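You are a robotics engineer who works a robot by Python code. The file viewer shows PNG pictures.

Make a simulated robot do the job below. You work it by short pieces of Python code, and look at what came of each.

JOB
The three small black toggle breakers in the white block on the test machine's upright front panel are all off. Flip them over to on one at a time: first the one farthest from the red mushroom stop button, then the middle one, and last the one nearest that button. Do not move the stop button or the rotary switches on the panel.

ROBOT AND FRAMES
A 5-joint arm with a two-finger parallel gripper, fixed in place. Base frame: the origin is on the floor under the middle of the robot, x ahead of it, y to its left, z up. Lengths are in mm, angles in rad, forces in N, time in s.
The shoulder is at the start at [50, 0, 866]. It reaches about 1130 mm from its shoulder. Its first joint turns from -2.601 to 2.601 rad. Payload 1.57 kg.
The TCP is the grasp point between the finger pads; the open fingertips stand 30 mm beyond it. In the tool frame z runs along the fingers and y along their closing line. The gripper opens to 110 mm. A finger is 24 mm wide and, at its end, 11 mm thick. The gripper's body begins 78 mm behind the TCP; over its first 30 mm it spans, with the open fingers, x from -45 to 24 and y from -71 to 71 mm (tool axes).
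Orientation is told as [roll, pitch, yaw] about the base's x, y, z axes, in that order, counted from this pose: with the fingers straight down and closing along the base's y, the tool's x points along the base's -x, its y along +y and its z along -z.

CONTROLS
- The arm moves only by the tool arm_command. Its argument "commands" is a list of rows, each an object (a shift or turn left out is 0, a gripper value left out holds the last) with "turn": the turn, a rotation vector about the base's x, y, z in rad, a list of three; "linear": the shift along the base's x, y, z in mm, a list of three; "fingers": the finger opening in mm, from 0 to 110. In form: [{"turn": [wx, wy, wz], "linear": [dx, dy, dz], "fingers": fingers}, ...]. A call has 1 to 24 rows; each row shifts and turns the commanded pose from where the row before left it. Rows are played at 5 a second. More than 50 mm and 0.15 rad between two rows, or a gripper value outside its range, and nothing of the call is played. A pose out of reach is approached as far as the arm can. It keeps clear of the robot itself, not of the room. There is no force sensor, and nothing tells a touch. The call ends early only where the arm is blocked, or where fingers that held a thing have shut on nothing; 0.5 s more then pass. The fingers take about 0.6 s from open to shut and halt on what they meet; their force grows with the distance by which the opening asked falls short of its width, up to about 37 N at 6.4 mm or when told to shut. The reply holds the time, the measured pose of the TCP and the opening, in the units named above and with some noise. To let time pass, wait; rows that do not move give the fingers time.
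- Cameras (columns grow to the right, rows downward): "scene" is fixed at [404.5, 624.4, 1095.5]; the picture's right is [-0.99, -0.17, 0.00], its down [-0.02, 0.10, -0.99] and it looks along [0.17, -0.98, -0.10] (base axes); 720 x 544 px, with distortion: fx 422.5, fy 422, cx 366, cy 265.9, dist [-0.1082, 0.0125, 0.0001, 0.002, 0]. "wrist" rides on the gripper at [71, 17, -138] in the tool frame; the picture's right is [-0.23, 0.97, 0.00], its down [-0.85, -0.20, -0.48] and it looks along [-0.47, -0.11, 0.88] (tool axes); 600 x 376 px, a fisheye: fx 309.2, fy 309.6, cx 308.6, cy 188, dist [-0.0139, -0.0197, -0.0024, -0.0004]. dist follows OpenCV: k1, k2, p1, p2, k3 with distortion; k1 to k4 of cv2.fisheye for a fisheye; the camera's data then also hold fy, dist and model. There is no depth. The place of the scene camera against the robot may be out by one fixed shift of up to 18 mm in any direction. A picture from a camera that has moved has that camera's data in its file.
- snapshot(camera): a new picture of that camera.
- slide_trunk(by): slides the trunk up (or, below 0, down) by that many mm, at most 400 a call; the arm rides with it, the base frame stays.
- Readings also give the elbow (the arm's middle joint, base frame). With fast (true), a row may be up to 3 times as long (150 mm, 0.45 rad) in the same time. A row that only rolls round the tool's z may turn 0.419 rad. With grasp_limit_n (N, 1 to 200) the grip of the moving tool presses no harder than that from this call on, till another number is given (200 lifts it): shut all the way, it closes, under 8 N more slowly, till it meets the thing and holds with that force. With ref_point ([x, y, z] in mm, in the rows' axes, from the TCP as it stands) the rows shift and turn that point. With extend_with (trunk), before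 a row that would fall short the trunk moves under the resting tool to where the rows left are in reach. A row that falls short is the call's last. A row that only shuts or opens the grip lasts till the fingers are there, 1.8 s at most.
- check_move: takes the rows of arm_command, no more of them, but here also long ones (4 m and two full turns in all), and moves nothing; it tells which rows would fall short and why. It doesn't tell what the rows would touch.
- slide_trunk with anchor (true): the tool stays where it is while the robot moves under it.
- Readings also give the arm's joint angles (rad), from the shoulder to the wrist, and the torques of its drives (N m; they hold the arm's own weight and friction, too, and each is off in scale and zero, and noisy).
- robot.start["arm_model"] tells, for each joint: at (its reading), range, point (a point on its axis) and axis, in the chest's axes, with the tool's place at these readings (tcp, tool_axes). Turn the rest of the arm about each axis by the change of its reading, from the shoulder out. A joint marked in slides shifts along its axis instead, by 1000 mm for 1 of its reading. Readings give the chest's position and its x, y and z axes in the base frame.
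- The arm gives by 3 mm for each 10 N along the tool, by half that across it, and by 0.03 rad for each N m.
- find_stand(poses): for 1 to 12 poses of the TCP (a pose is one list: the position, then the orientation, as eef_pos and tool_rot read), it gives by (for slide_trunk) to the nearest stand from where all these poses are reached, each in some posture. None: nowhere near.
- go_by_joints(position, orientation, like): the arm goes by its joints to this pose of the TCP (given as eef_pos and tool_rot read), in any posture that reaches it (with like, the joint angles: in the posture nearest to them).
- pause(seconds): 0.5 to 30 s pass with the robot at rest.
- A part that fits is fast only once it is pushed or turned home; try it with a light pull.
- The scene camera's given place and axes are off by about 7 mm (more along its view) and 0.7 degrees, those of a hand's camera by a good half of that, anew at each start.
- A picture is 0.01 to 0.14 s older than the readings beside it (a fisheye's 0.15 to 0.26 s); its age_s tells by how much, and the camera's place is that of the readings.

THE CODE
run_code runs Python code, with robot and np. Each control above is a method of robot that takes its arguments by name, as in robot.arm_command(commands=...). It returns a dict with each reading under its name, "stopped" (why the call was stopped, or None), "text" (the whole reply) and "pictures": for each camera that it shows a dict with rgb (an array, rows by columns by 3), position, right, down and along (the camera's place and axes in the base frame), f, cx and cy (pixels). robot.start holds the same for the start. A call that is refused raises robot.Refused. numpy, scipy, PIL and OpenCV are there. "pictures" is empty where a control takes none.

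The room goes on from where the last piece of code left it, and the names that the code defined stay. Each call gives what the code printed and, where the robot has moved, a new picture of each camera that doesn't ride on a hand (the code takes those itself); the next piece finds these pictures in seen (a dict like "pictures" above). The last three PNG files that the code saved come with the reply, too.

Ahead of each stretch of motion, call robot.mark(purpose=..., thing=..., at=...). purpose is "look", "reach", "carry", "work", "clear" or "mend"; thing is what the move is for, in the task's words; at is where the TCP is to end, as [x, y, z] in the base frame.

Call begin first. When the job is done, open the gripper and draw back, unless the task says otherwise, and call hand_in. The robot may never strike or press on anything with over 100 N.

Request:
begin()

```text
The code runs in /workdir/runs/start0.
time_s: 0.0
eef_pos: [-4.5, -599.6, 627.4]
tool_rot: [0.001, 0.0, 0.001]
width: 110.1
joint angles: [1.663, 0.0, 0.0, 0.082, 0.0, -1.571, -1.663]
joint torques: [-0.06, -0.06, 0.1, 0.25, -0.02, 0.01, 0.0]
elbow: [2.6, -502.1, 865.9]
trunk travel left (down, up): [-361.0, 609.0]
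chest position: [-0.6, -0.5, 864.7]
chest axes: [[1.0, 0.0002, 0.0001], [-0.0002, 1.0, 0.0], [-0.0001, 0.0, 1.0]]
at 0 s; pictures: scene
```

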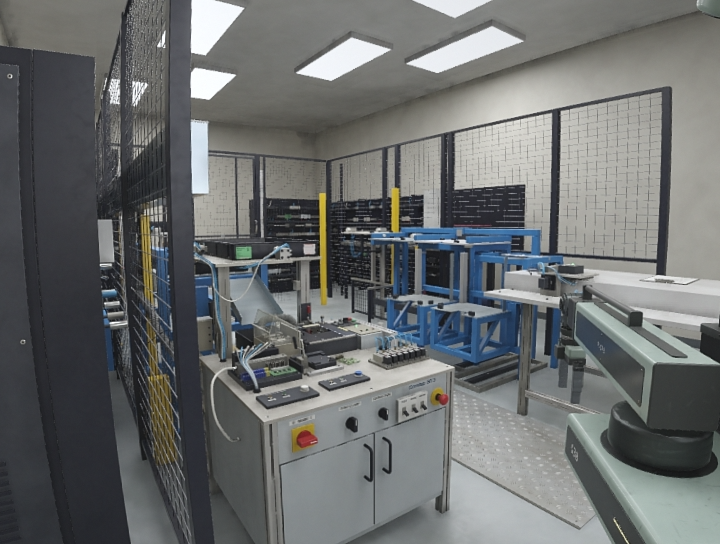

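```python
import cv2, json
from PIL import Image
s=robot.start
for k,v in s.items():
    if k!='pictures': print(k,':',v)
p=s['pictures']['scene']
print({k:v for k,v in p.items() if k!='rgb'})
im=p['rgb']
Image.fromarray(im[360:480,270:470]).resize((1200,720),Image.BICUBIC).save('a.png')
w=robot.snapshot(camera='wrist')
pw=w['pictures']['wrist']
print({k:v for k,v in pw.items() if k!='rgb'})
Image.fromarray(pw['rgb']).save('w.png')
```

```text
stopped : None
text : time_s: 0.0
eef_pos: [-4.5, -599.6, 627.4]
tool_rot: [0.001, 0.0, 0.001]
width: 110.1
joint angles: [1.663, 0.0, 0.0, 0.082, 0.0, -1.571, -1.663]
joint torques: [-0.06, -0.06, 0.1, 0.25, -0.02, 0.01, 0.0]
elbow: [2.6, -502.1, 865.9]
trunk travel left (down, up): [-361.0, 609.0]
chest position: [-0.6, -0.5, 864.7]
chest axes: [[1.0, 0.0002, 0.0001], [-0.0002, 1.0, 0.0], [-0.0001, 0.0, 1.0]]
time_s : 0.0
eef_pos : [-4.5, -599.6, 627.4]
tool_rot : [0.001, 0.0, 0.001]
width : 110.1
joint angles : [1.663, 0.0, 0.0, 0.082, 0.0, -1.571, -1.663]
joint torques : [-0.06, -0.06, 0.1, 0.25, -0.02, 0.01, 0.0]
elbow : [2.6, -502.1, 865.9]
trunk travel left (down, up) : [-361.0, 609.0]
chest position : [-0.6, -0.5, 864.7]
chest axes : [[1.0, 0.0002, 0.0001], [-0.0002, 1.0, 0.0], [-0.0001, 0.0, 1.0]]
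arm_model : {'at': [1.66278, 0.00017, 0.0, 0.08273, 0.00035, -1.5701, -1.66365], 'range': [[-2.56563, 2.56563], [0.0, 0.0], [0.0, 0.0], [0.0, 0.38397], [-2.86234, 2.86234], [-2.00713, 2.00713], [-3.00197, 3.00197]], 'point': [[50.1, 0.0, -109.9], [50.1, 0.0, 0.1], [13.3, -398.3, 0.2], [3.9, -500.6, 0.2], [3.9, -500.6, 0.2], [-5.3, -600.2, 0.2], [-5.3, -600.3, -64.8]], 'axis': [[-0.0001, 0.0, -1.0], [0.0, 0.0, 0.0], [0.0, 0.0, 0.0], [-0.0919, -0.9958, 0.0], [-0.0919, -0.9958, 0.0], [-0.9958, 0.0919, -0.0002], [0.0001, -0.0007, -1.0]], 'slides': [False, False, False, True, False, False, False], 'tcp': [-5.3, -600.4, -237.8], 'tool_axes': [[-1.0, -0.0008, -0.0001], [-0.0008, 1.0, -0.0007], [0.0001, -0.0007, -1.0]]}
{'position': array([ 404.5,  624.4, 1095.5]), 'right': array([-0.9852, -0.1713,  0.    ]), 'down': array([-0.0179,  0.1028, -0.9945]), 'along': array([ 0.1704, -0.9798, -0.1043]), 'f': 422.5, 'cx': 366.0, 'cy': 265.9, 'fy': 422.0, 'dist': array([-1.082e-01,  1.250e-02,  1.000e-04,  2.000e-03,  0.000e+00]), 'model': 'radial', 'age_s': 0.025}
{'position': array([ -76. , -583.9,  766.7]), 'right': array([ 2.268e-01,  9.740e-01, -4.000e-04]), 'down': array([ 0.8554, -0.199 ,  0.4783]), 'along': array([ 0.4658, -0.1088, -0.8782]), 'f': 309.2, 'cx': 308.6, 'cy': 188.0, 'fy': 309.6, 'dist': array([-0.0139, -0.0197, -0.0024, -0.0004]), 'model': 'fisheye', 'age_s': 0.178}
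at 0 s; pictures: a.png, w.png
```

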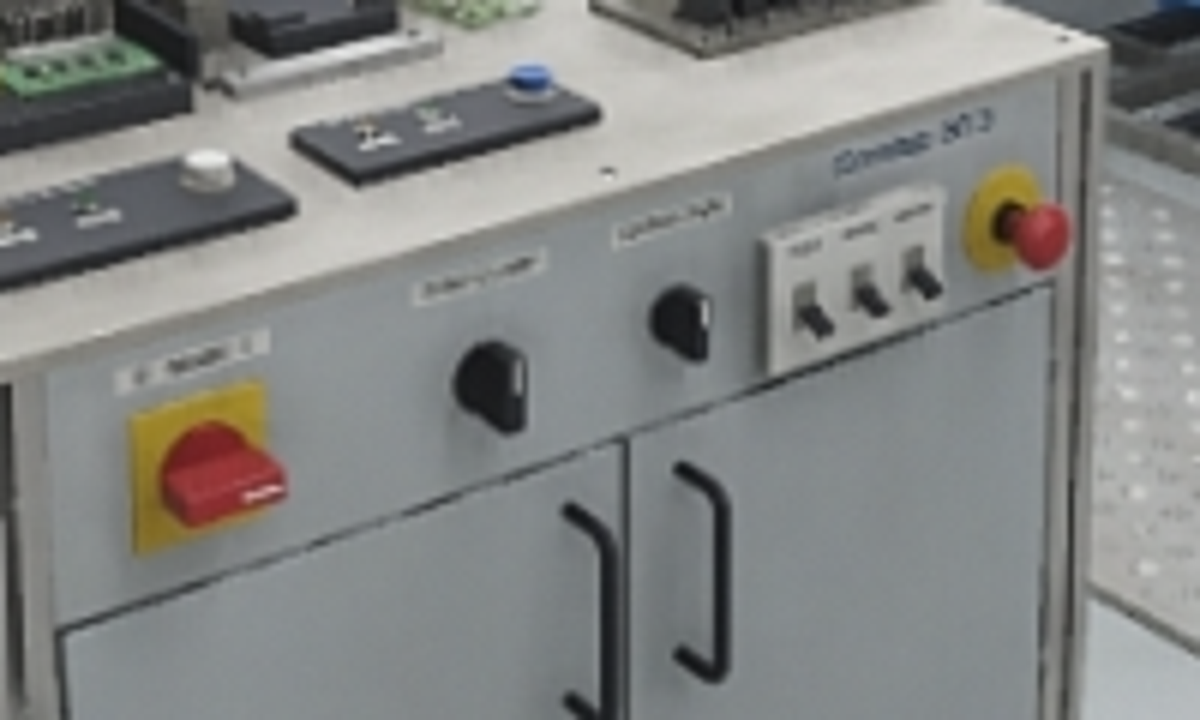

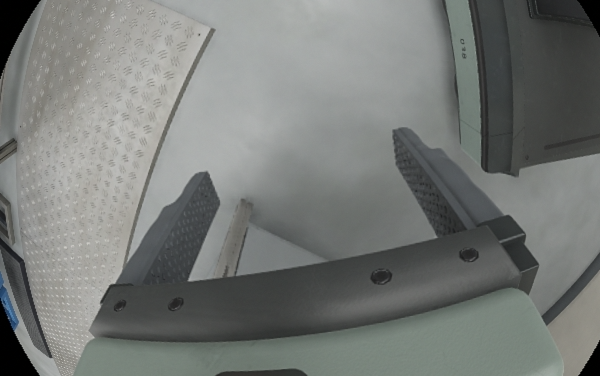

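```python
def ray(p,u,v):
    K=np.array([[p['f'],0,p['cx']],[0,p.get('fy',p['f']),p['cy']],[0,0,1.]])
    pt=np.array([[[u,v]]],float)
    if p['model']=='fisheye':
        x,y=cv2.fisheye.undistortPoints(pt,K,np.array(p['dist'],float))[0,0]
    else:
        x,y=cv2.undistortPoints(pt,K,np.array(p['dist'],float))[0,0]
    d=x*p['right']+y*p['down']+p['along']
    return np.array(p['position'],float),d/np.linalg.norm(d)
def proj(p,X):
    X=np.atleast_2d(np.array(X,float))
    R=np.array([p['right'],p['down'],p['along']])
    C=(X-p['position'])@R.T
    K=np.array([[p['f'],0,p['cx']],[0,p.get('fy',p['f']),p['cy']],[0,0,1.]])
    if p['model']=='fisheye':
        o,_=cv2.fisheye.projectPoints(C[None],np.zeros(3),np.zeros(3),K,np.array(p['dist'],float))
    else:
        o,_=cv2.projectPoints(C,np.zeros(3),np.zeros(3),K,np.array(p['dist'],float))
    return o.reshape(-1,2)
def onz(p,u,v,z):
    o,d=ray(p,u,v); return o+d*(z-o[2])/d[2]
def crop(im,x0,y0,x1,y1,k,name):
    c=cv2.resize(im[y0:y1,x0:x1],None,fx=k,fy=k,interpolation=cv2.INTER_CUBIC).copy()
    st=10 if k>=6 else 20
    for x in range((x0//st+1)*st,x1,st):
        X=int((x-x0+.5)*k); cv2.line(c,(X,0),(X,8),(255,255,0),1); cv2.putText(c,str(x),(X-12,20),0,0.4,(255,255,0),1)
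    for y in range((y0//st+1)*st,y1,st):
        Y=int((y-y0+.5)*k); cv2.line(c,(0,Y),(8,Y),(255,255,0),1); cv2.putText(c,str(y),(10,Y+4),0,0.4,(255,255,0),1)
    Image.fromarray(c).save(name)
ims=[robot.snapshot(camera='scene')['pictures']['scene']['rgb'].astype(float) for i in range(8)]
avg0=np.mean(ims,0).astype(np.uint8)
crop(avg0,190,330,480,544,4,'a.png')
crop(avg0,385,365,465,435,14,'b.png')
crop(avg0,520,250,720,450,5,'c.png')
print(onz(p,442,512,0), onz(p,580,528,0), onz(pw,213,28,0), onz(p,523,414,0))
```

```text
[ 366.76515787 -842.51754973    0.        ] [-132.74571703 -805.78650253    0.        ] [-158.31936345 -806.36713363    0.        ] [  -96.70541375 -1760.35657531     0.        ]
at 0 s; pictures: a.png, b.png, c.png
```

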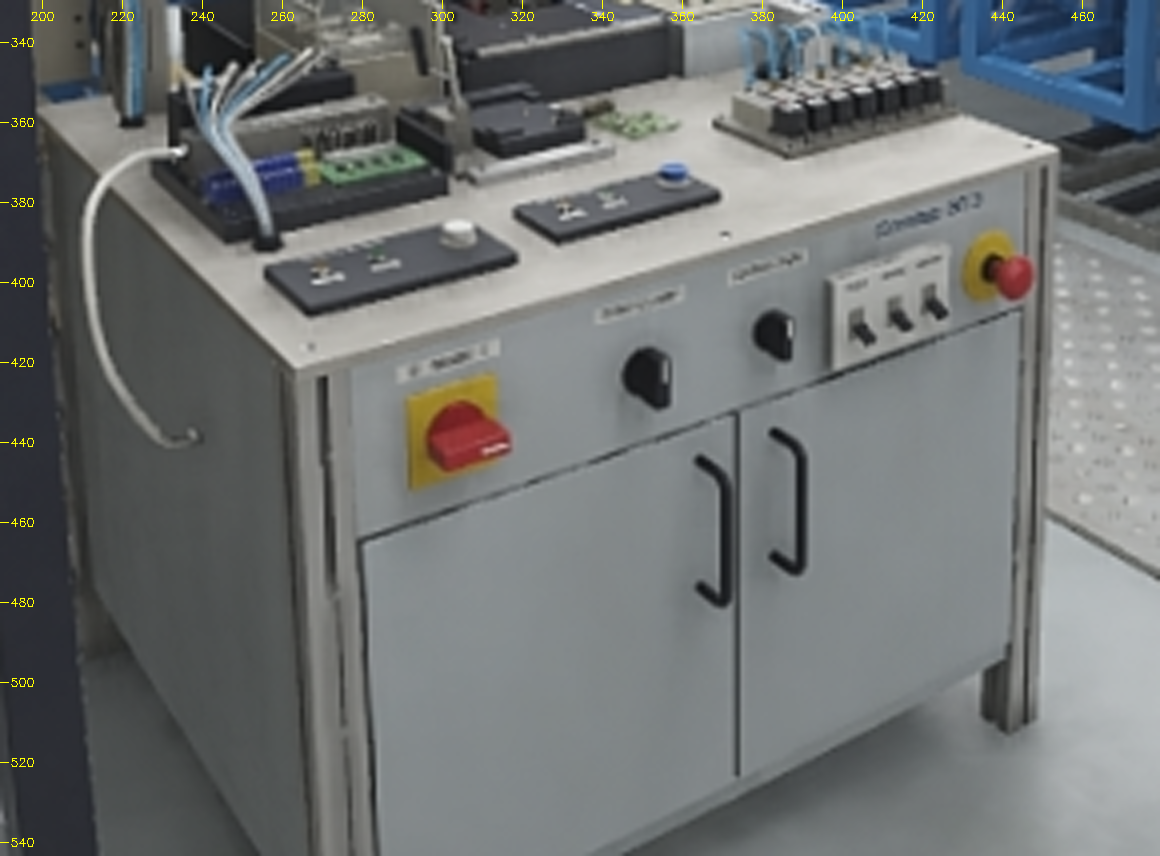

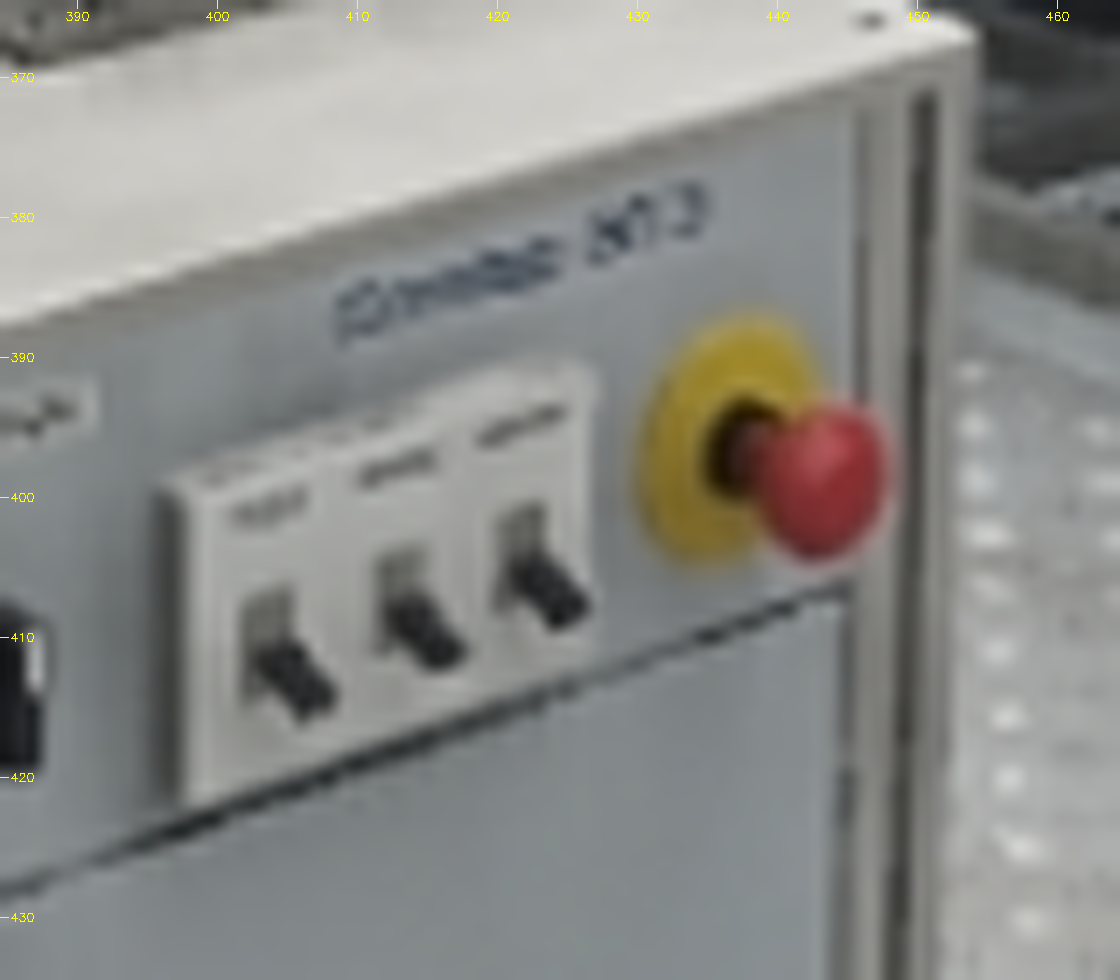

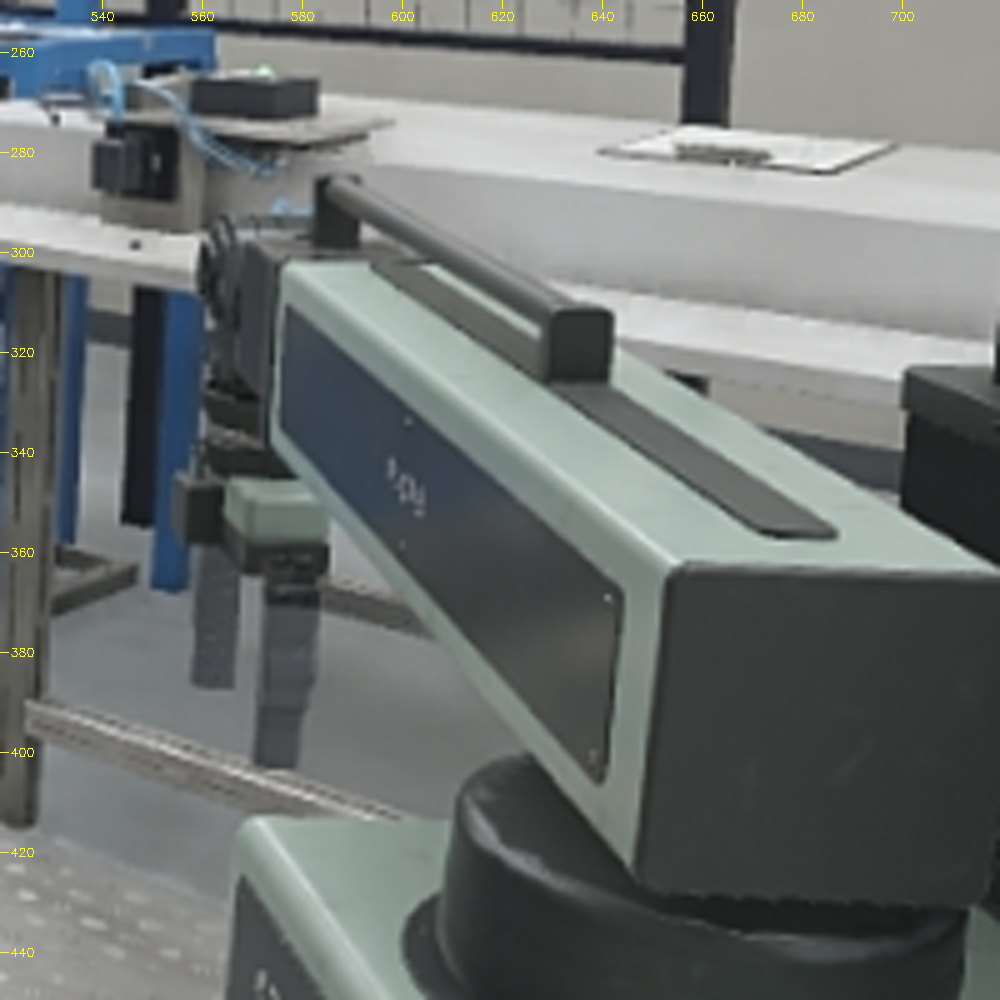

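```python
F=onz(p,448.3,509.3,0);print(F, onz(p,442,512,0), onz(p,435,508,0))
o,d=ray(p,453.7,367.5)
t=np.dot(F[:2]-o[:2],d[:2])/np.dot(d[:2],d[:2]); T=o+t*d; print(T)
h=T[2]
A=onz(p,264,421.5,h);B=onz(p,453.7,367.5,h);C=onz(p,200,357,h)
print(A,B,C,np.linalg.norm(A-B))
u=(B-A)/np.linalg.norm(B-A); v=(C-A)/np.linalg.norm(C-A); print(u,v,u@v, np.arctan2(v[1],v[0]))
n=np.array([-u[1],u[0],0]); print('into panel',n,np.arctan2(n[1],n[0]))
def onpl(p,uu,vv,P,n):
    o,d=ray(p,uu,vv); return o+d*((P-o)@n)/(d@n)
for nm,uu,vv,off in [('t1',407,414.5,35),('t2',416,411,35),('t3',425,408,35),('stop',443.5,399,45),('rot',386,413,30),('bl',398,422,12),('tl',398,400,12),('tr',426.5,391.5,12)]:
    X=onpl(p,uu,vv,A-off*n,n); print(nm,X.round(1),((X-A)@u).round(1), np.hypot(X[0]-50,X[1]))
print(proj(p,[[-4.5,-599.6+60,597.4],[-4.5,-599.6-60,597.4]]))
crop(pw['rgb'],0,0,600,376,2,'w.png')
```

```text
[ 342.77688971 -861.98280559    0.        ] [ 366.76515787 -842.51754973    0.        ] [ 393.63435043 -862.63311802    0.        ]
[ 343.96906602 -862.03135378  576.09721318]
[ 845.87054719 -349.2877205   576.09721318] [ 343.96906602 -862.03135378  576.09721318] [1307.10603794 -798.26412254  576.09721318] 717.5034008765095
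[-0.69951094 -0.71462189  0.        ] [ 0.71656538 -0.69751993  0.        ] -0.0027823193561369733 -0.7719305877339881
into panel [ 0.71462189 -0.69951094  0.        ] -0.774712910679933
t1 [ 494.4 -658.3  481.5] 466.6 794.2636380206551
t2 [ 467.3 -686.   482.6] 505.5 802.9686712592445
t3 [ 439.1 -714.8  482. ] 545.7 813.8456109055628
stop [ 378.6 -762.3  497.1] 622.0 830.134731119236
rot [ 555.5 -603.1  507.8] 384.5 786.8887360241833
bl [ 523.4 -661.6  451.6] 448.8 813.5115556899447
tl [ 524.2 -660.8  527.9] 447.6 813.3034130424321
tr [ 436.3 -750.5  525.5] 573.2 844.1097756483038
[[584.05955248 404.19805032]
 [571.37776529 387.81885248]]
at 0 s; pictures: w.png
```

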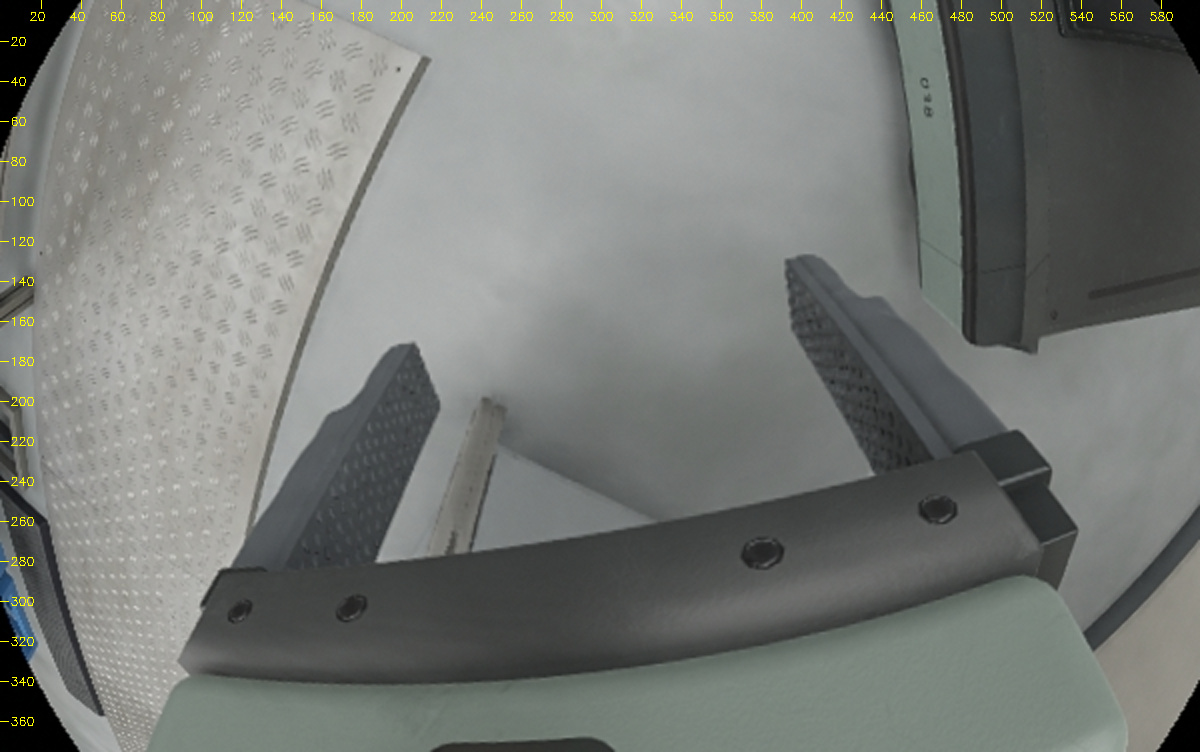

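```python
from scipy.spatial.transform import Rotation as Rot
from scipy.optimize import least_squares
R0=np.diag([-1.,1,-1])
def Rof(rpy): return Rot.from_euler('xyz',rpy).as_matrix()@R0
def rpyof(R): return Rot.from_matrix(R@R0.T).as_euler('xyz')
def wsnap(n=6,cam='wrist'):
    L=[robot.snapshot(camera=cam) for i in range(n)]
    P=[l['pictures'][cam] for l in L]
    q=dict(P[-1]); q['rgb']=np.mean([a['rgb'].astype(float) for a in P],0).round().astype(np.uint8)
    for k in ['position','right','down','along']: q[k]=np.mean([a[k] for a in P],0)
    return q
W0=wsnap()
print(w.keys())
print('leg',onz(W0,241,199,0),onz(W0,246,199,0),onz(W0,253,203,0))
Rt=Rof(s['tool_rot']);Pt=np.array(s['eef_pos'])
for uv in [(207,171),(219,201),(197,173),(190,180),(182,192),(174,203),(164,206),(150,228),(118,283),(392,129),(395,162),(402,127),(410,131),(418,141),(428,147),(440,148),(470,175),(503,214)]:
    X=onpl(W0,*uv,Pt+Rt@[12,0,0],Rt[:,0]); X2=onpl(W0,*uv,Pt+Rt@[-12,0,0],Rt[:,0]); print(uv,(Rt.T@(X-Pt)).round(1),(Rt.T@(X2-Pt)).round(1))
crop(W0['rgb'],110,160,260,290,7,'a.png');crop(W0['rgb'],380,115,520,245,7,'b.png')
M=s['arm_model']
def fk(q,cz=864.7):
    X=np.array(M['tcp'],float);R=np.array(M['tool_axes']).T
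    for i in range(6,-1,-1):
        a=np.array(M['axis'][i],float)
        if not a.any(): continue
        a/=np.linalg.norm(a);dq=q[i]-M['at'][i]
        if M['slides'][i]: X=X+1000*dq*a
        else:
            r=Rot.from_rotvec(a*dq).as_matrix();c=np.array(M['point'][i]);X=c+r@(X-c);R=r@R
    return X+[0,0,cz],R
def ik(P,R,q0=None):
    if q0 is None: q0=[1.2,0.05,0.5,-0.7,-2,600]
    def f(x):
        X,Q=fk([x[0],0,0,x[1],x[2],x[3],x[4]],x[5]); return np.r_[X-P,200*Rot.from_matrix(Q@R.T).as_rotvec()]
    return least_squares(f,q0,x_scale=[1,1,1,1,1,1000]).x
def toolR(yaw,pitch,cam='right'):
    z=np.array([np.cos(yaw)*np.cos(pitch),np.sin(yaw)*np.cos(pitch),-np.sin(pitch)])
    r=np.array([np.sin(yaw),-np.cos(yaw),0])
    x={'right':r,'left':-r,'below':np.cross(z,r),'top':-np.cross(z,r)}[cam]
    return np.array([x,np.cross(z,x),z]).T
t1=np.array([470,-658,482.])
for yaw in(-0.775,-0.6):
  for pit in (10,15,20,30,40):
    R=toolR(yaw,np.radians(pit))
    print(yaw,pit,ik(t1+[0,0,-20]-30*R[:,2],R).round(3))
```

```text
dict_keys(['stopped', 'text', 'taken', 'pictures'])
leg [ 321.47759359 -880.18213199    0.        ] [ 324.81258834 -865.44335858    0.        ] [ 342.45600706 -849.29709735    0.        ]
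(207, 171) [ 12.  -59.9  19.5] [-12.  -90.4  83.6]
(219, 201) [ 12.  -40.2 -22. ] [-12.  -62.8  25.3]
(197, 173) [ 12.  -67.1  20.4] [ -12.  -100.6   84.8]
(190, 180) [ 12.  -68.8  12. ] [ -12. -103.   73.]
(182, 192) [ 12.  -68.5  -2.3] [ -12.  -102.6   52.9]
(174, 203) [ 12.  -68.9 -13.7] [ -12.  -103.1   37. ]
(164, 206) [ 12.  -75.  -14.5] [ -12.  -111.7   35.8]
(150, 228) [ 12.  -74.2 -34.4] [ -12.  -110.5    7.9]
(118, 283) [ 12.  -72.6 -71.6] [ -12.  -108.4  -44.3]
(392, 129) [12.  49.4 21.5] [-12.   62.9  86.4]
(395, 162) [ 12.   40.3 -19.6] [-12.   50.2  28.7]
(402, 127) [12.  55.3 21.7] [-12.   71.2  86.6]
(410, 131) [12.  57.5 13.3] [-12.   74.3  74.9]
(418, 141) [12.  57.  -1.9] [-12.   73.5  53.5]
(428, 147) [ 12.  59. -11.] [-12.   76.3  40.7]
(440, 148) [ 12.   63.8 -14.6] [-12.   83.1  35.7]
(470, 175) [ 12.   65.3 -43.2] [-12.   85.3  -4.4]
(503, 214) [ 12.   64.7 -70.4] [-12.   84.4 -42.6]
-0.775 10 [ 1.11600e+00  7.00000e-03  1.08600e+00 -3.82000e-01 -2.68700e+00
  5.08371e+02]
-0.775 15 [ 1.11300e+00  1.20000e-02  8.91000e-01 -4.24000e-01 -2.50700e+00
  5.31188e+02]
-0.775 20 [ 1.1090e+00  1.8000e-02  7.3300e-01 -4.7800e-01 -2.3630e+00  5.5348e+02]
-0.775 30 [ 1.09700e+00  3.70000e-02  5.02000e-01 -6.07000e-01 -2.15900e+00
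  5.95814e+02]
-0.775 40 [ 1.08200e+00  6.20000e-02  3.46000e-01 -7.52000e-01 -2.03000e+00
  6.34082e+02]
-0.6 10 [ 1.19300e+00  2.80000e-02  1.26500e+00 -6.15000e-01 -2.88900e+00
  5.08379e+02]
-0.6 15 [ 1.18800e+00  3.20000e-02  1.12100e+00 -6.37000e-01 -2.77100e+00
  5.31199e+02]
-0.6 20 [ 1.18100e+00  3.80000e-02  9.85000e-01 -6.67000e-01 -2.66100e+00
  5.53492e+02]
-0.6 30 [ 1.16200e+00  5.40000e-02  7.45000e-01 -7.48000e-01 -2.47000e+00
  5.95823e+02]
-0.6 40 [ 1.13800e+00  7.70000e-02  5.48000e-01 -8.53000e-01 -2.31900e+00
  6.34088e+02]
at 0 s; pictures: a.png, b.png
```

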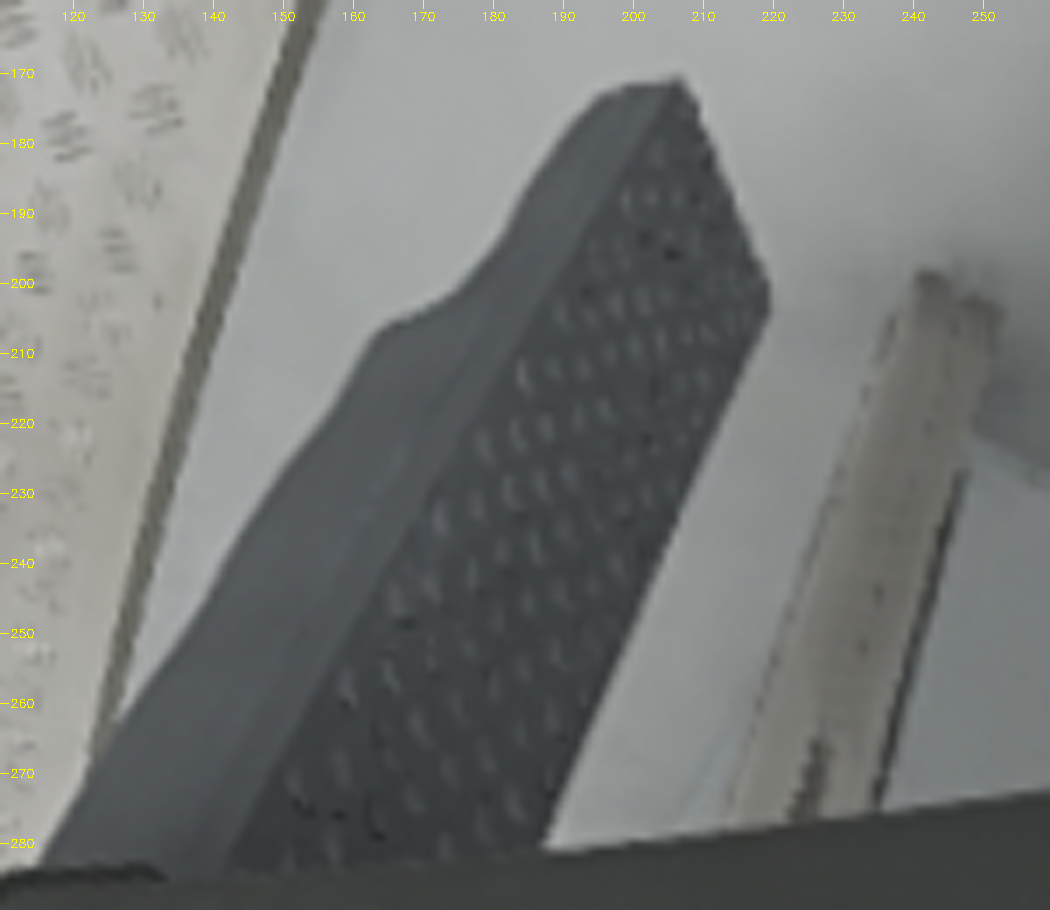

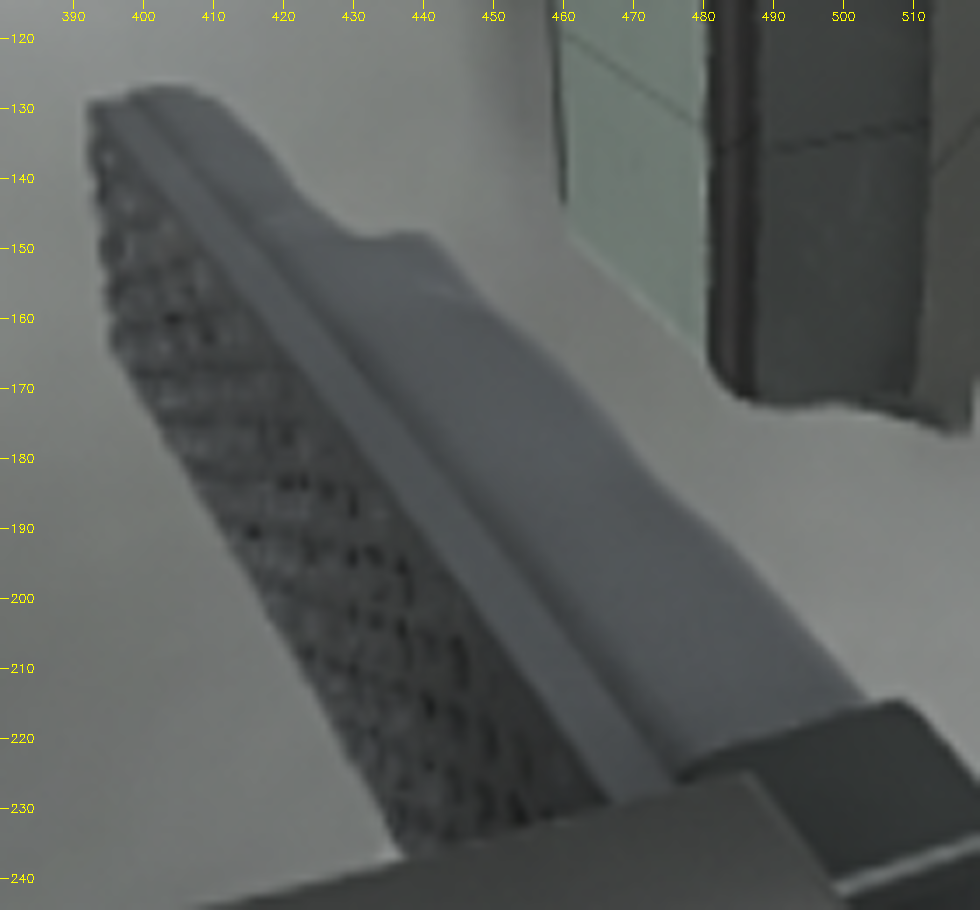

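```python
def camtool(q,P,R):
    return R.T@(q['position']-P), np.array([q['right'],q['down'],q['along']])@R
c0,A0=camtool(W0,Pt,Rt); print(c0,A0)
c0=np.array([71.,17,-138])
def tcam(x):
    q=dict(W0);A=Rot.from_rotvec(x[3:6]).as_matrix()@A0
    q['position']=c0+x[:3];q['right'],q['down'],q['along']=A;return q
pts=[((12,-55,30),(206.5,170.3)),((-12,-55,30),(219.7,201.5)),((12,55,30),(391.8,129)),((-12,55,30),(395.3,164))]
lns=[((12,-55),(142,281)),((-12,-55),(187.3,280.5)),((12,55),(466.5,229)),((-12,55),(437,236.5))]
def fres(x):
    q=tcam(x);r=[]
    for X,uv in pts:
        X=np.array(X,float);X[0]*=(1+x[6]/12); r+=list((proj(q,X)[0]-uv)/0.7)
    for (a,b),uv in lns:
        L=proj(q,[[a*(1+x[6]/12),b,z] for z in np.linspace(-90,30,241)]);i=np.argmin(np.linalg.norm(L-uv,axis=1));i=min(i,239)
        t=L[i+1]-L[i];t/=np.linalg.norm(t);e=L[i]-uv;r.append((t[0]*e[1]-t[1]*e[0])/1.)
    return np.r_[r,x[:3]/4,x[3:6]/0.007,x[6]/0.5]
sol=least_squares(fres,np.zeros(7),x_scale=[1,1,1,.01,.01,.01,1],diff_step=None);print(sol.x.round(4),sol.fun.round(1))
xc=sol.x
def rows_from(poses,P,R,fing=None):
    out=[]
    for i,(Q,S) in enumerate(poses):
        r={'linear':[float(a) for a in (Q-P)],'turn':[float(a) for a in Rot.from_matrix(S@R.T).as_rotvec()]}
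        if fing is not None: r['fingers']=float(fing[i] if hasattr(fing,'__len__') else fing)
        out.append(r);P,R=Q,S
    return out
qs=ik(Pt,Rt,[1.66,.08,0,-1.57,-1.66,865]);print(qs)
n=np.array([np.cos(-.775),np.sin(-.775),0]);u=np.array([n[1],-n[0],0])
R1=toolR(-0.70,np.radians(42));P1=t1-85*n+20*u+[0,0,10]-30*R1[:,2]
q1=ik(P1,R1);print(P1,q1)
def qpose(x): return fk([x[0],0,0,x[1],x[2],x[3],x[4]],x[5])
N=14
ss=[(1-np.cos(np.pi*(i+1)/N))/2 for i in range(N)]
poses=[qpose(qs+(q1-qs)*a) for a in ss]
rows=rows_from(poses,Pt,Rt,0)
for (Q,S),r in zip(poses,rows): 
    T=Q+30*S[:,2]-t1
    print(Q.round(),round(T@n),round(T@u),np.linalg.norm(r['linear']).round(),np.linalg.norm(r['turn']).round(3))
print(robot.check_move(commands=rows)['text'])
R2=toolR(-0.70,np.radians(15))
print(robot.find_stand(poses=[list(P1)+list(rpyof(R1)), list(t1-[0,0,20]-30*R2[:,2])+list(rpyof(R2))])['text'])
```

```text
[  71.48426425   15.91078423 -139.28415886] [[-0.22777389  0.97377183  0.00137377]
 [-0.85520057 -0.1993769  -0.47849962]
 [-0.46569097 -0.11014389  0.8780903 ]]
[ 1.977e-01  3.313e+00  6.277e+00 -7.000e-04 -7.400e-03 -4.500e-03
 -6.520e-01] [ 0.6 -0.5  0.3  0.3 -0.8 -0.6  0.6  0.8  0.1 -0.7 -0.4  0.4  0.   0.8
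  1.6 -0.1 -1.1 -0.6 -1.3]
[ 1.66147793e+00  8.22610097e-02  9.42355849e-05 -1.57178345e+00
 -1.66254786e+00  8.65200071e+02]
[ 378.22823518 -598.45014305  512.07391819] [ 1.19184759e+00  1.41510358e-03  4.83291823e-01 -8.56513024e-01
 -2.24609250e+00  6.71139445e+02]
[   0. -601.  625.] -375 288 6.0 0.017
[  15. -606.  618.] -361 281 17.0 0.05
[  38. -612.  607.] -338 270 27.0 0.08
[  70. -619.  594.] -308 253 35.0 0.104
[ 108. -625.  579.] -274 231 41.0 0.123
[ 151. -629.  565.] -238 204 45.0 0.133
[ 195. -631.  552.] -203 174 46.0 0.136
[ 239. -629.  540.] -171 141 45.0 0.132
[ 279. -624.  531.] -143 109 42.0 0.12
[ 314. -617.  524.] -121 80 36.0 0.104
[ 342. -610.  519.] -104 55 29.0 0.084
[ 362. -604.  515.] -93 36 21.0 0.061
[ 374. -600.  513.] -87 24 13.0 0.037
[ 378. -598.  512.] -85 20 4.0 0.013
would fall short: row 2, 3, 4, 5, 6, 7, 8, 9, 10, 11, 12, 13 (row 2: the arm can't take that pose from this posture; short by 17.0 mm and 0.052 rad; no clear posture reaches the last pose from here; with extend_with the robot looks for a place from which the rows are in reach)
by: None
at 0 s; pictures: scene
```

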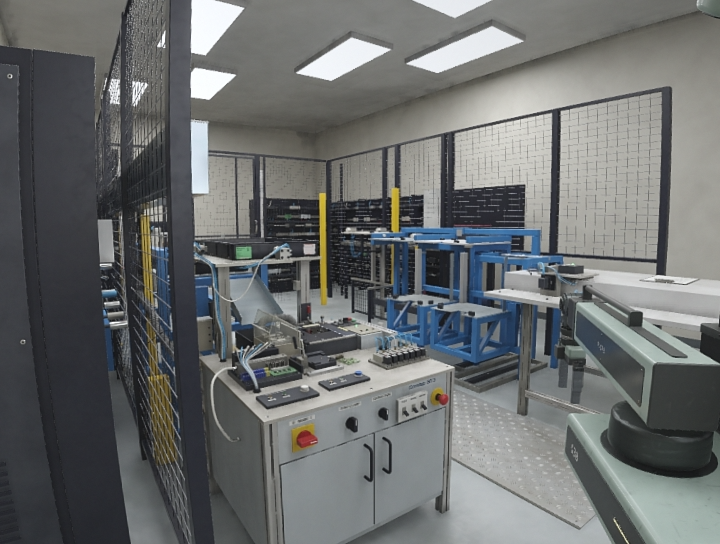

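```python
for nm,rw in [('down5',[{'linear':[0,0,-5]}]),('down10x10',[{'linear':[0,0,-10]}]*10),('up10x10',[{'linear':[0,0,10]}]*10),('down200',[{'linear':[0,0,-200]}]),('x',[{'linear':[30,0,0]}]*5),('rx',[{'turn':[-0.1,0,0]}]*10),('ry',[{'turn':[0,-0.1,0]}]*10),('rz',[{'turn':[0,0,0.1]}]*10)]:
    print(nm,robot.check_move(commands=rw)['text'])
qq=q1.copy();qq[5]=qs[5]
poses=[qpose(qs+(qq-qs)*a) for a in ss]
print(robot.check_move(commands=rows_from(poses,Pt,Rt,0))['text'])
print(robot.find_stand(poses=[list(P1)+list(rpyof(R1))])['text'])
print(robot.find_stand(poses=[list(t1-[0,0,20]-30*R2[:,2])+list(rpyof(R2))])['text'])
```

```text
down5 would fall short: row 1 (row 1: the arm can't take that pose from this posture; short by 5.0 mm and 0.0 rad; no clear posture reaches the last pose from here; with extend_with the robot looks for a place from which the rows are in reach)
down10x10 would fall short: row 1, 2, 3, 4, 5, 6, 7, 8, 9, 10 (row 1: the arm can't take that pose from this posture; short by 10.0 mm and 0.0 rad; the last pose is in reach with the trunk moved by -100.0 mm; with extend_with the robot looks for a place from which the rows are in reach)
up10x10 would fall short: row 1, 2, 3, 4, 5, 6, 7, 8, 9, 10 (row 1: the arm can't take that pose from this posture; short by 10.0 mm and 0.0 rad; the last pose is in reach with the trunk moved by 100.0 mm; with extend_with the robot looks for a place from which the rows are in reach)
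down200 would fall short: row 1 (row 1: the arm can't take that pose from this posture; short by 199.0 mm and 0.0 rad; the last pose is in reach with the trunk moved by -200.0 mm; with extend_with the robot looks for a place from which the rows are in reach)
x every row is in reach
rx would fall short: row 2, 3, 4, 5, 6, 7, 8, 9, 10 (row 2: the arm can't take that pose from this posture; short by 2.0 mm and 0.052 rad; no clear posture reaches the last pose from here; with extend_with the robot looks for a place from which the rows are in reach)
ry would fall short: row 2, 3, 4, 5, 6, 7, 8, 9, 10 (row 2: the arm can't take that pose from this posture; short by 2.0 mm and 0.052 rad; no clear posture reaches the last pose from here; with extend_with the robot looks for a place from which the rows are in reach)
rz every row is in reach
every row is in reach
by: None
by: None
at 0 s; pictures: scene
```

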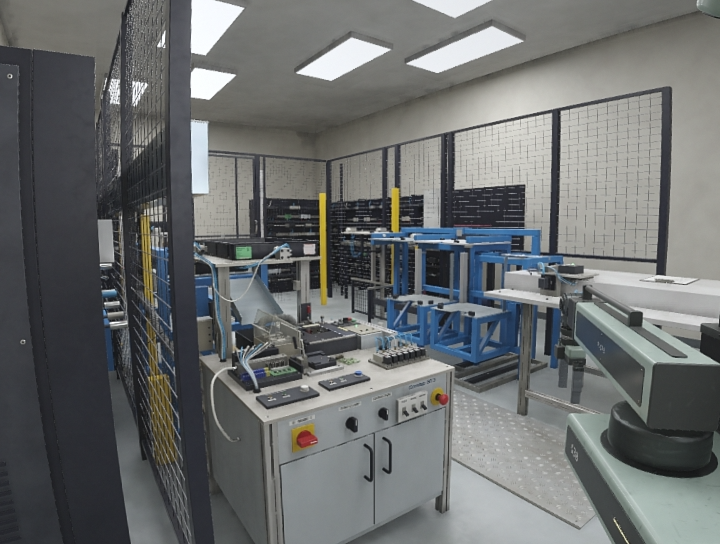

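```python
def pose_tip(T,yaw,cz,L=267.8):
    pit=np.arcsin((cz-T[2])/L);R=toolR(yaw,pit);return np.array(T,float)-30*R[:,2],R
def camat(P,R):
    q=tcam(xc);q['position']=P+R@q['position']
    for k in['right','down','along']: q[k]=R@q[k]
    return q
t1=np.array([473,-661,480.]);tg=[t1,t1+39.5*u,t1+79*u,t1+155*u+[0,0,15]]
cz=525.
PB,RB=pose_tip(t1-35*n+[0,0,-55],-0.60,cz);qB=ik(PB,RB);print(PB,qB)
print(proj(camat(PB,RB),tg))
qs2=qs.copy();qs2[5]=qB[5]
for a in np.linspace(0,1,11):
    P,R=qpose(qs2+(qB-qs2)*a);T=P+30*R[:,2]-t1;c=camat(P,R);cc=c['position']-t1
    print(round(a,1),P.round(),round(T@n),round(T@u),'cam',round(cc@n),round(cc@u),round(cc[2]),proj(c,tg).round().tolist())
qq=qB.copy();qq[5]=qs[5]
N=18;ss=[(1-np.cos(np.pi*(i+1)/N))/2 for i in range(N)]
print(robot.check_move(commands=rows_from([qpose(qs+(qq-qs)*a) for a in ss],Pt,Rt,0))['text'])
```

```text
[ 425.0262098  -620.79596206  436.20238984] [ 1.20016066e+00  1.21773664e-02  9.51853791e-01 -6.98899191e-01
 -2.64227814e+00  5.24901888e+02]
[[202.64091335 172.57819434]
 [181.23705139 118.61830825]
 [159.98658583  56.97718039]
 [106.15961907 -49.2877013 ]]
0.0 [  -4. -600.  287.] -384 290 cam -449 326 -61 [[339.0, 529.0], [317.0, 531.0], [293.0, 532.0], [242.0, 535.0]]
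0.1 [  45. -616.  289.] -333 267 cam -413 311 -68 [[292.0, 511.0], [269.0, 510.0], [244.0, 508.0], [190.0, 505.0]]
0.2 [  95. -629.  295.] -284 241 cam -377 294 -72 [[251.0, 487.0], [227.0, 482.0], [202.0, 476.0], [144.0, 467.0]]
0.3 [ 145. -639.  304.] -238 213 cam -342 274 -72 [[218.0, 456.0], [193.0, 449.0], [166.0, 439.0], [105.0, 421.0]]
0.4 [ 194. -645.  317.] -196 182 cam -308 252 -70 [[191.0, 421.0], [166.0, 410.0], [138.0, 396.0], [74.0, 369.0]]
0.5 [ 241. -647.  333.] -158 150 cam -278 227 -65 [[173.0, 384.0], [147.0, 368.0], [118.0, 348.0], [51.0, 310.0]]
0.6 [ 285. -647.  352.] -124 118 cam -250 202 -57 [[163.0, 344.0], [136.0, 323.0], [107.0, 297.0], [37.0, 244.0]]
0.7 [ 326. -643.  372.] -95 87 cam -226 176 -48 [[160.0, 302.0], [134.0, 275.0], [105.0, 241.0], [34.0, 173.0]]
0.8 [ 363. -638.  393.] -70 56 cam -206 149 -37 [[167.0, 260.0], [141.0, 225.0], [113.0, 182.0], [45.0, 97.0]]
0.9 [ 396. -630.  415.] -50 27 cam -190 123 -25 [[181.0, 216.0], [156.0, 172.0], [131.0, 120.0], [69.0, 21.0]]
1.0 [ 425. -621.  436.] -35 0 cam -178 98 -13 [[203.0, 173.0], [181.0, 119.0], [160.0, 57.0], [106.0, -49.0]]
every row is in reach
at 0 s; pictures: scene
```

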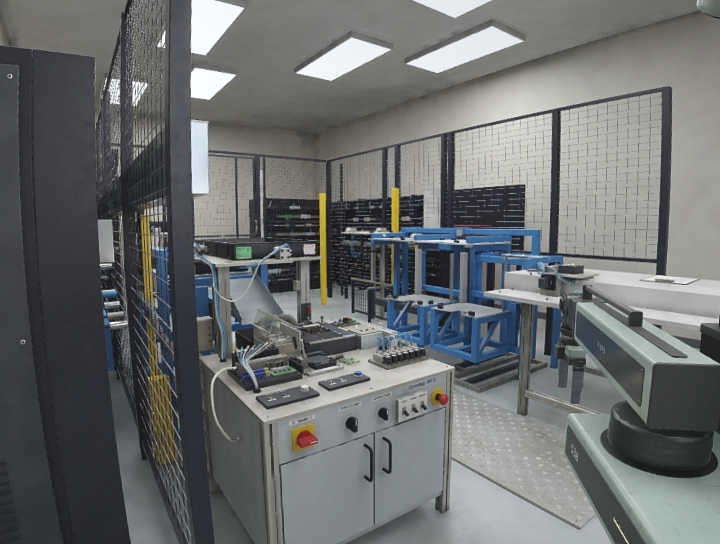

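```python
robot.mark(purpose='reach',thing='toggle breaker farthest from the red stop button',at=[float(a) for a in PB.round()])
r=robot.slide_trunk(by=-340);print(r['text'])
def qof(r):
    j=r['joint angles'];return ik(np.array(r['eef_pos']),Rof(r['tool_rot']),[j[0],j[3],j[4],j[5],j[6],r['chest position'][2]])
qc=qof(r);print(qc)
if r['stopped'] is None and abs(qc[5]-525)<6:
    qs2=qs.copy();qs2[5]=qc[5];qB[5]=qc[5]
    qA=qs2+(qB-qs2)*0.75
    N=14;ss=[(1-np.cos(np.pi*(i+1)/N))/2 for i in range(N)]
    rows=rows_from([qpose(qs2+(qA-qs2)*a) for a in ss],*qpose(qs2),0)
    ck=robot.check_move(commands=rows)['text'];print(ck)
    if ck.startswith('every'):
        r=robot.arm_command(commands=rows);print(r['text']);print(qpose(qA)[0],rpyof(qpose(qA)[1]),qA)
        rA=r;WA=wsnap(8);SA=wsnap(8,'scene')
        crop(WA['rgb'],0,0,600,376,2,'w.png')
```

```text
time_s: 4.2
eef_pos: [-6.2, -600.0, 288.1]
tool_rot: [0.001, 0.0, 0.001]
width: 110.1
joint angles: [1.663, 0.0, 0.0, 0.082, 0.0, -1.571, -1.663]
joint torques: [0.17, -0.01, 0.06, -0.09, -0.02, 0.0, -0.01]
elbow: [1.7, -498.6, 526.3]
trunk travel left (down, up): [-21.0, 949.0]
chest position: [-0.7, 0.3, 525.5]
chest axes: [[1.0, 0.0002, 0.0001], [-0.0002, 1.0, 0.0], [-0.0001, 0.0, 1.0]]
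[ 1.66422597e+00  8.28157205e-02  9.14743589e-05 -1.57178347e+00
 -1.66529590e+00  5.25899906e+02]
every row is in reach
time_s: 7.8
eef_pos: [344.3, -642.0, 383.0]
tool_rot: [-0.929, -0.105, 0.886]
width: 0.0
joint angles: [1.318, 0.0, 0.0, 0.03, 0.721, -0.916, -2.407]
joint torques: [0.38, -0.04, 0.06, -0.18, 0.63, 0.58, -0.02]
elbow: [162.0, -437.0, 519.9]
joints allow a turn about the tool's z of: [5.411, -0.524]
trunk travel left (down, up): [-21.0, 949.0]
chest position: [0.2, 0.1, 524.5]
chest axes: [[1.0, 0.0002, 0.0001], [-0.0002, 1.0, 0.0], [-0.0001, 0.0, 1.0]]
[ 345.09086095 -640.76677972  383.25192236] [-0.92293238 -0.10559003  0.88285695] [ 1.31548998e+00  2.96982772e-02  7.13913902e-01 -9.17120255e-01
 -2.39734557e+00  5.25899906e+02]
at 8 s; pictures: scene, w.png
```

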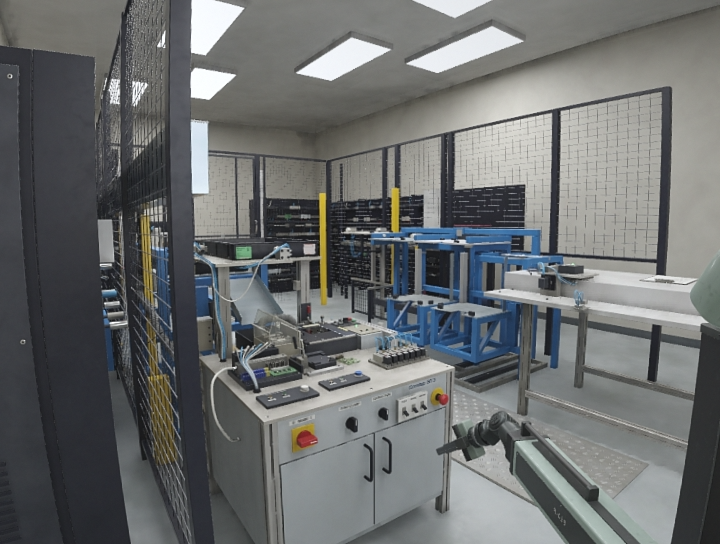

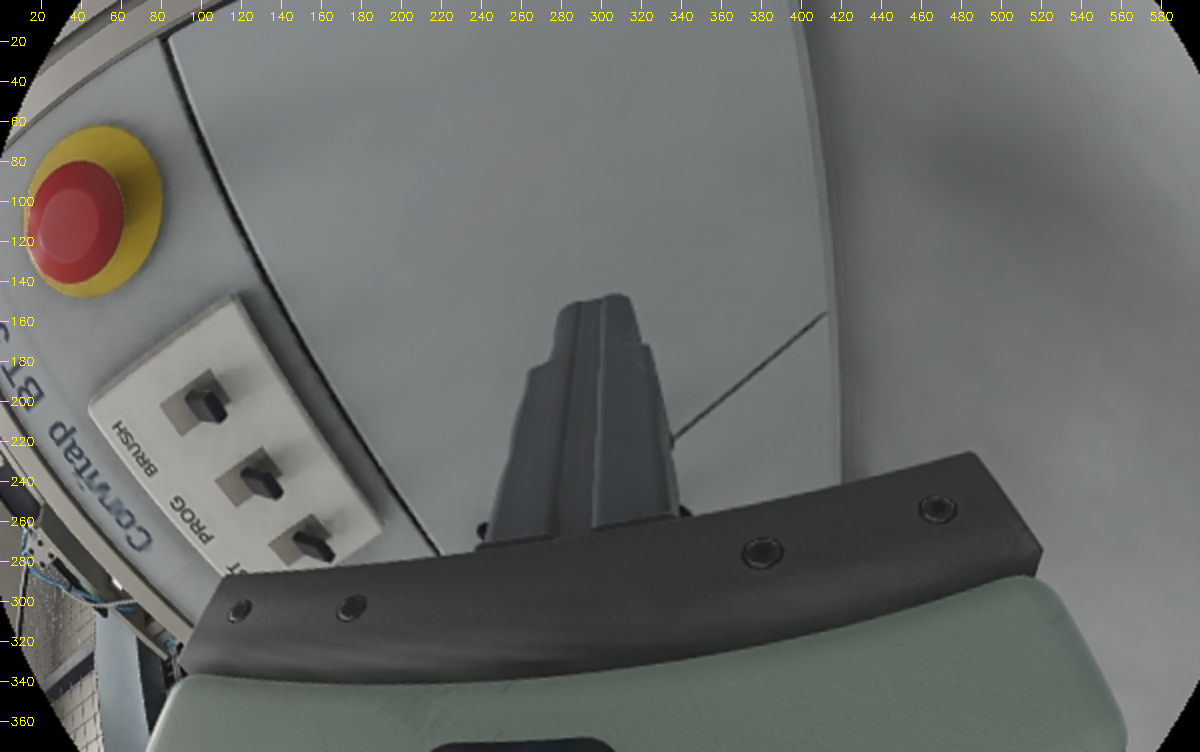

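```python
crop(WA['rgb'],35,135,205,295,7,'a.png')
crop(SA['rgb'],390,385,490,470,11,'b.png')
print([ (robot.snapshot(camera='wrist')['pictures']['wrist']['position']).tolist() for i in range(3)])
def tool_from_cam(q):
    A=np.array([q['right'],q['down'],q['along']])
    R=Rot.from_matrix(A.T@A0).as_matrix(); return q['position']-R@c0,R
PA,RA=tool_from_cam(WA);print(PA,rpyof(RA))
print(camtool(WA,np.array(rA['eef_pos']),Rof(rA['tool_rot'])))
print(proj(p,[PA+RA@[a,b,30] for a in(-12,12) for b in (-10,0,10)]))
print(proj(tcam(xc),[[11.4,b,30] for b in (-11,0,11)]))
```

```text
[[201.6, -626.0, 443.3], [201.6, -626.0, 443.3], [201.6, -626.0, 443.3]]
[ 344.09684174 -642.07509712  381.57284758] [-0.92521506 -0.10371237  0.8849378 ]
(array([  71.118442  ,   17.65153016, -137.42623727]), array([[-0.22735212,  0.97377426, -0.0018314 ],
       [-0.85599643, -0.20079598, -0.47641702],
       [-0.46427685, -0.10672652,  0.87929656]]))
[[443.38396574 449.45353641]
 [444.61011386 452.52659293]
 [445.84104545 455.61145597]
 [448.04974739 447.54828469]
 [449.27234846 450.5806092 ]
 [450.49960596 453.62447328]]
[[276.67746757 152.90383086]
 [295.53159782 148.59493219]
 [314.69305205 144.3334379 ]]
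at 8 s; pictures: a.png, b.png
```

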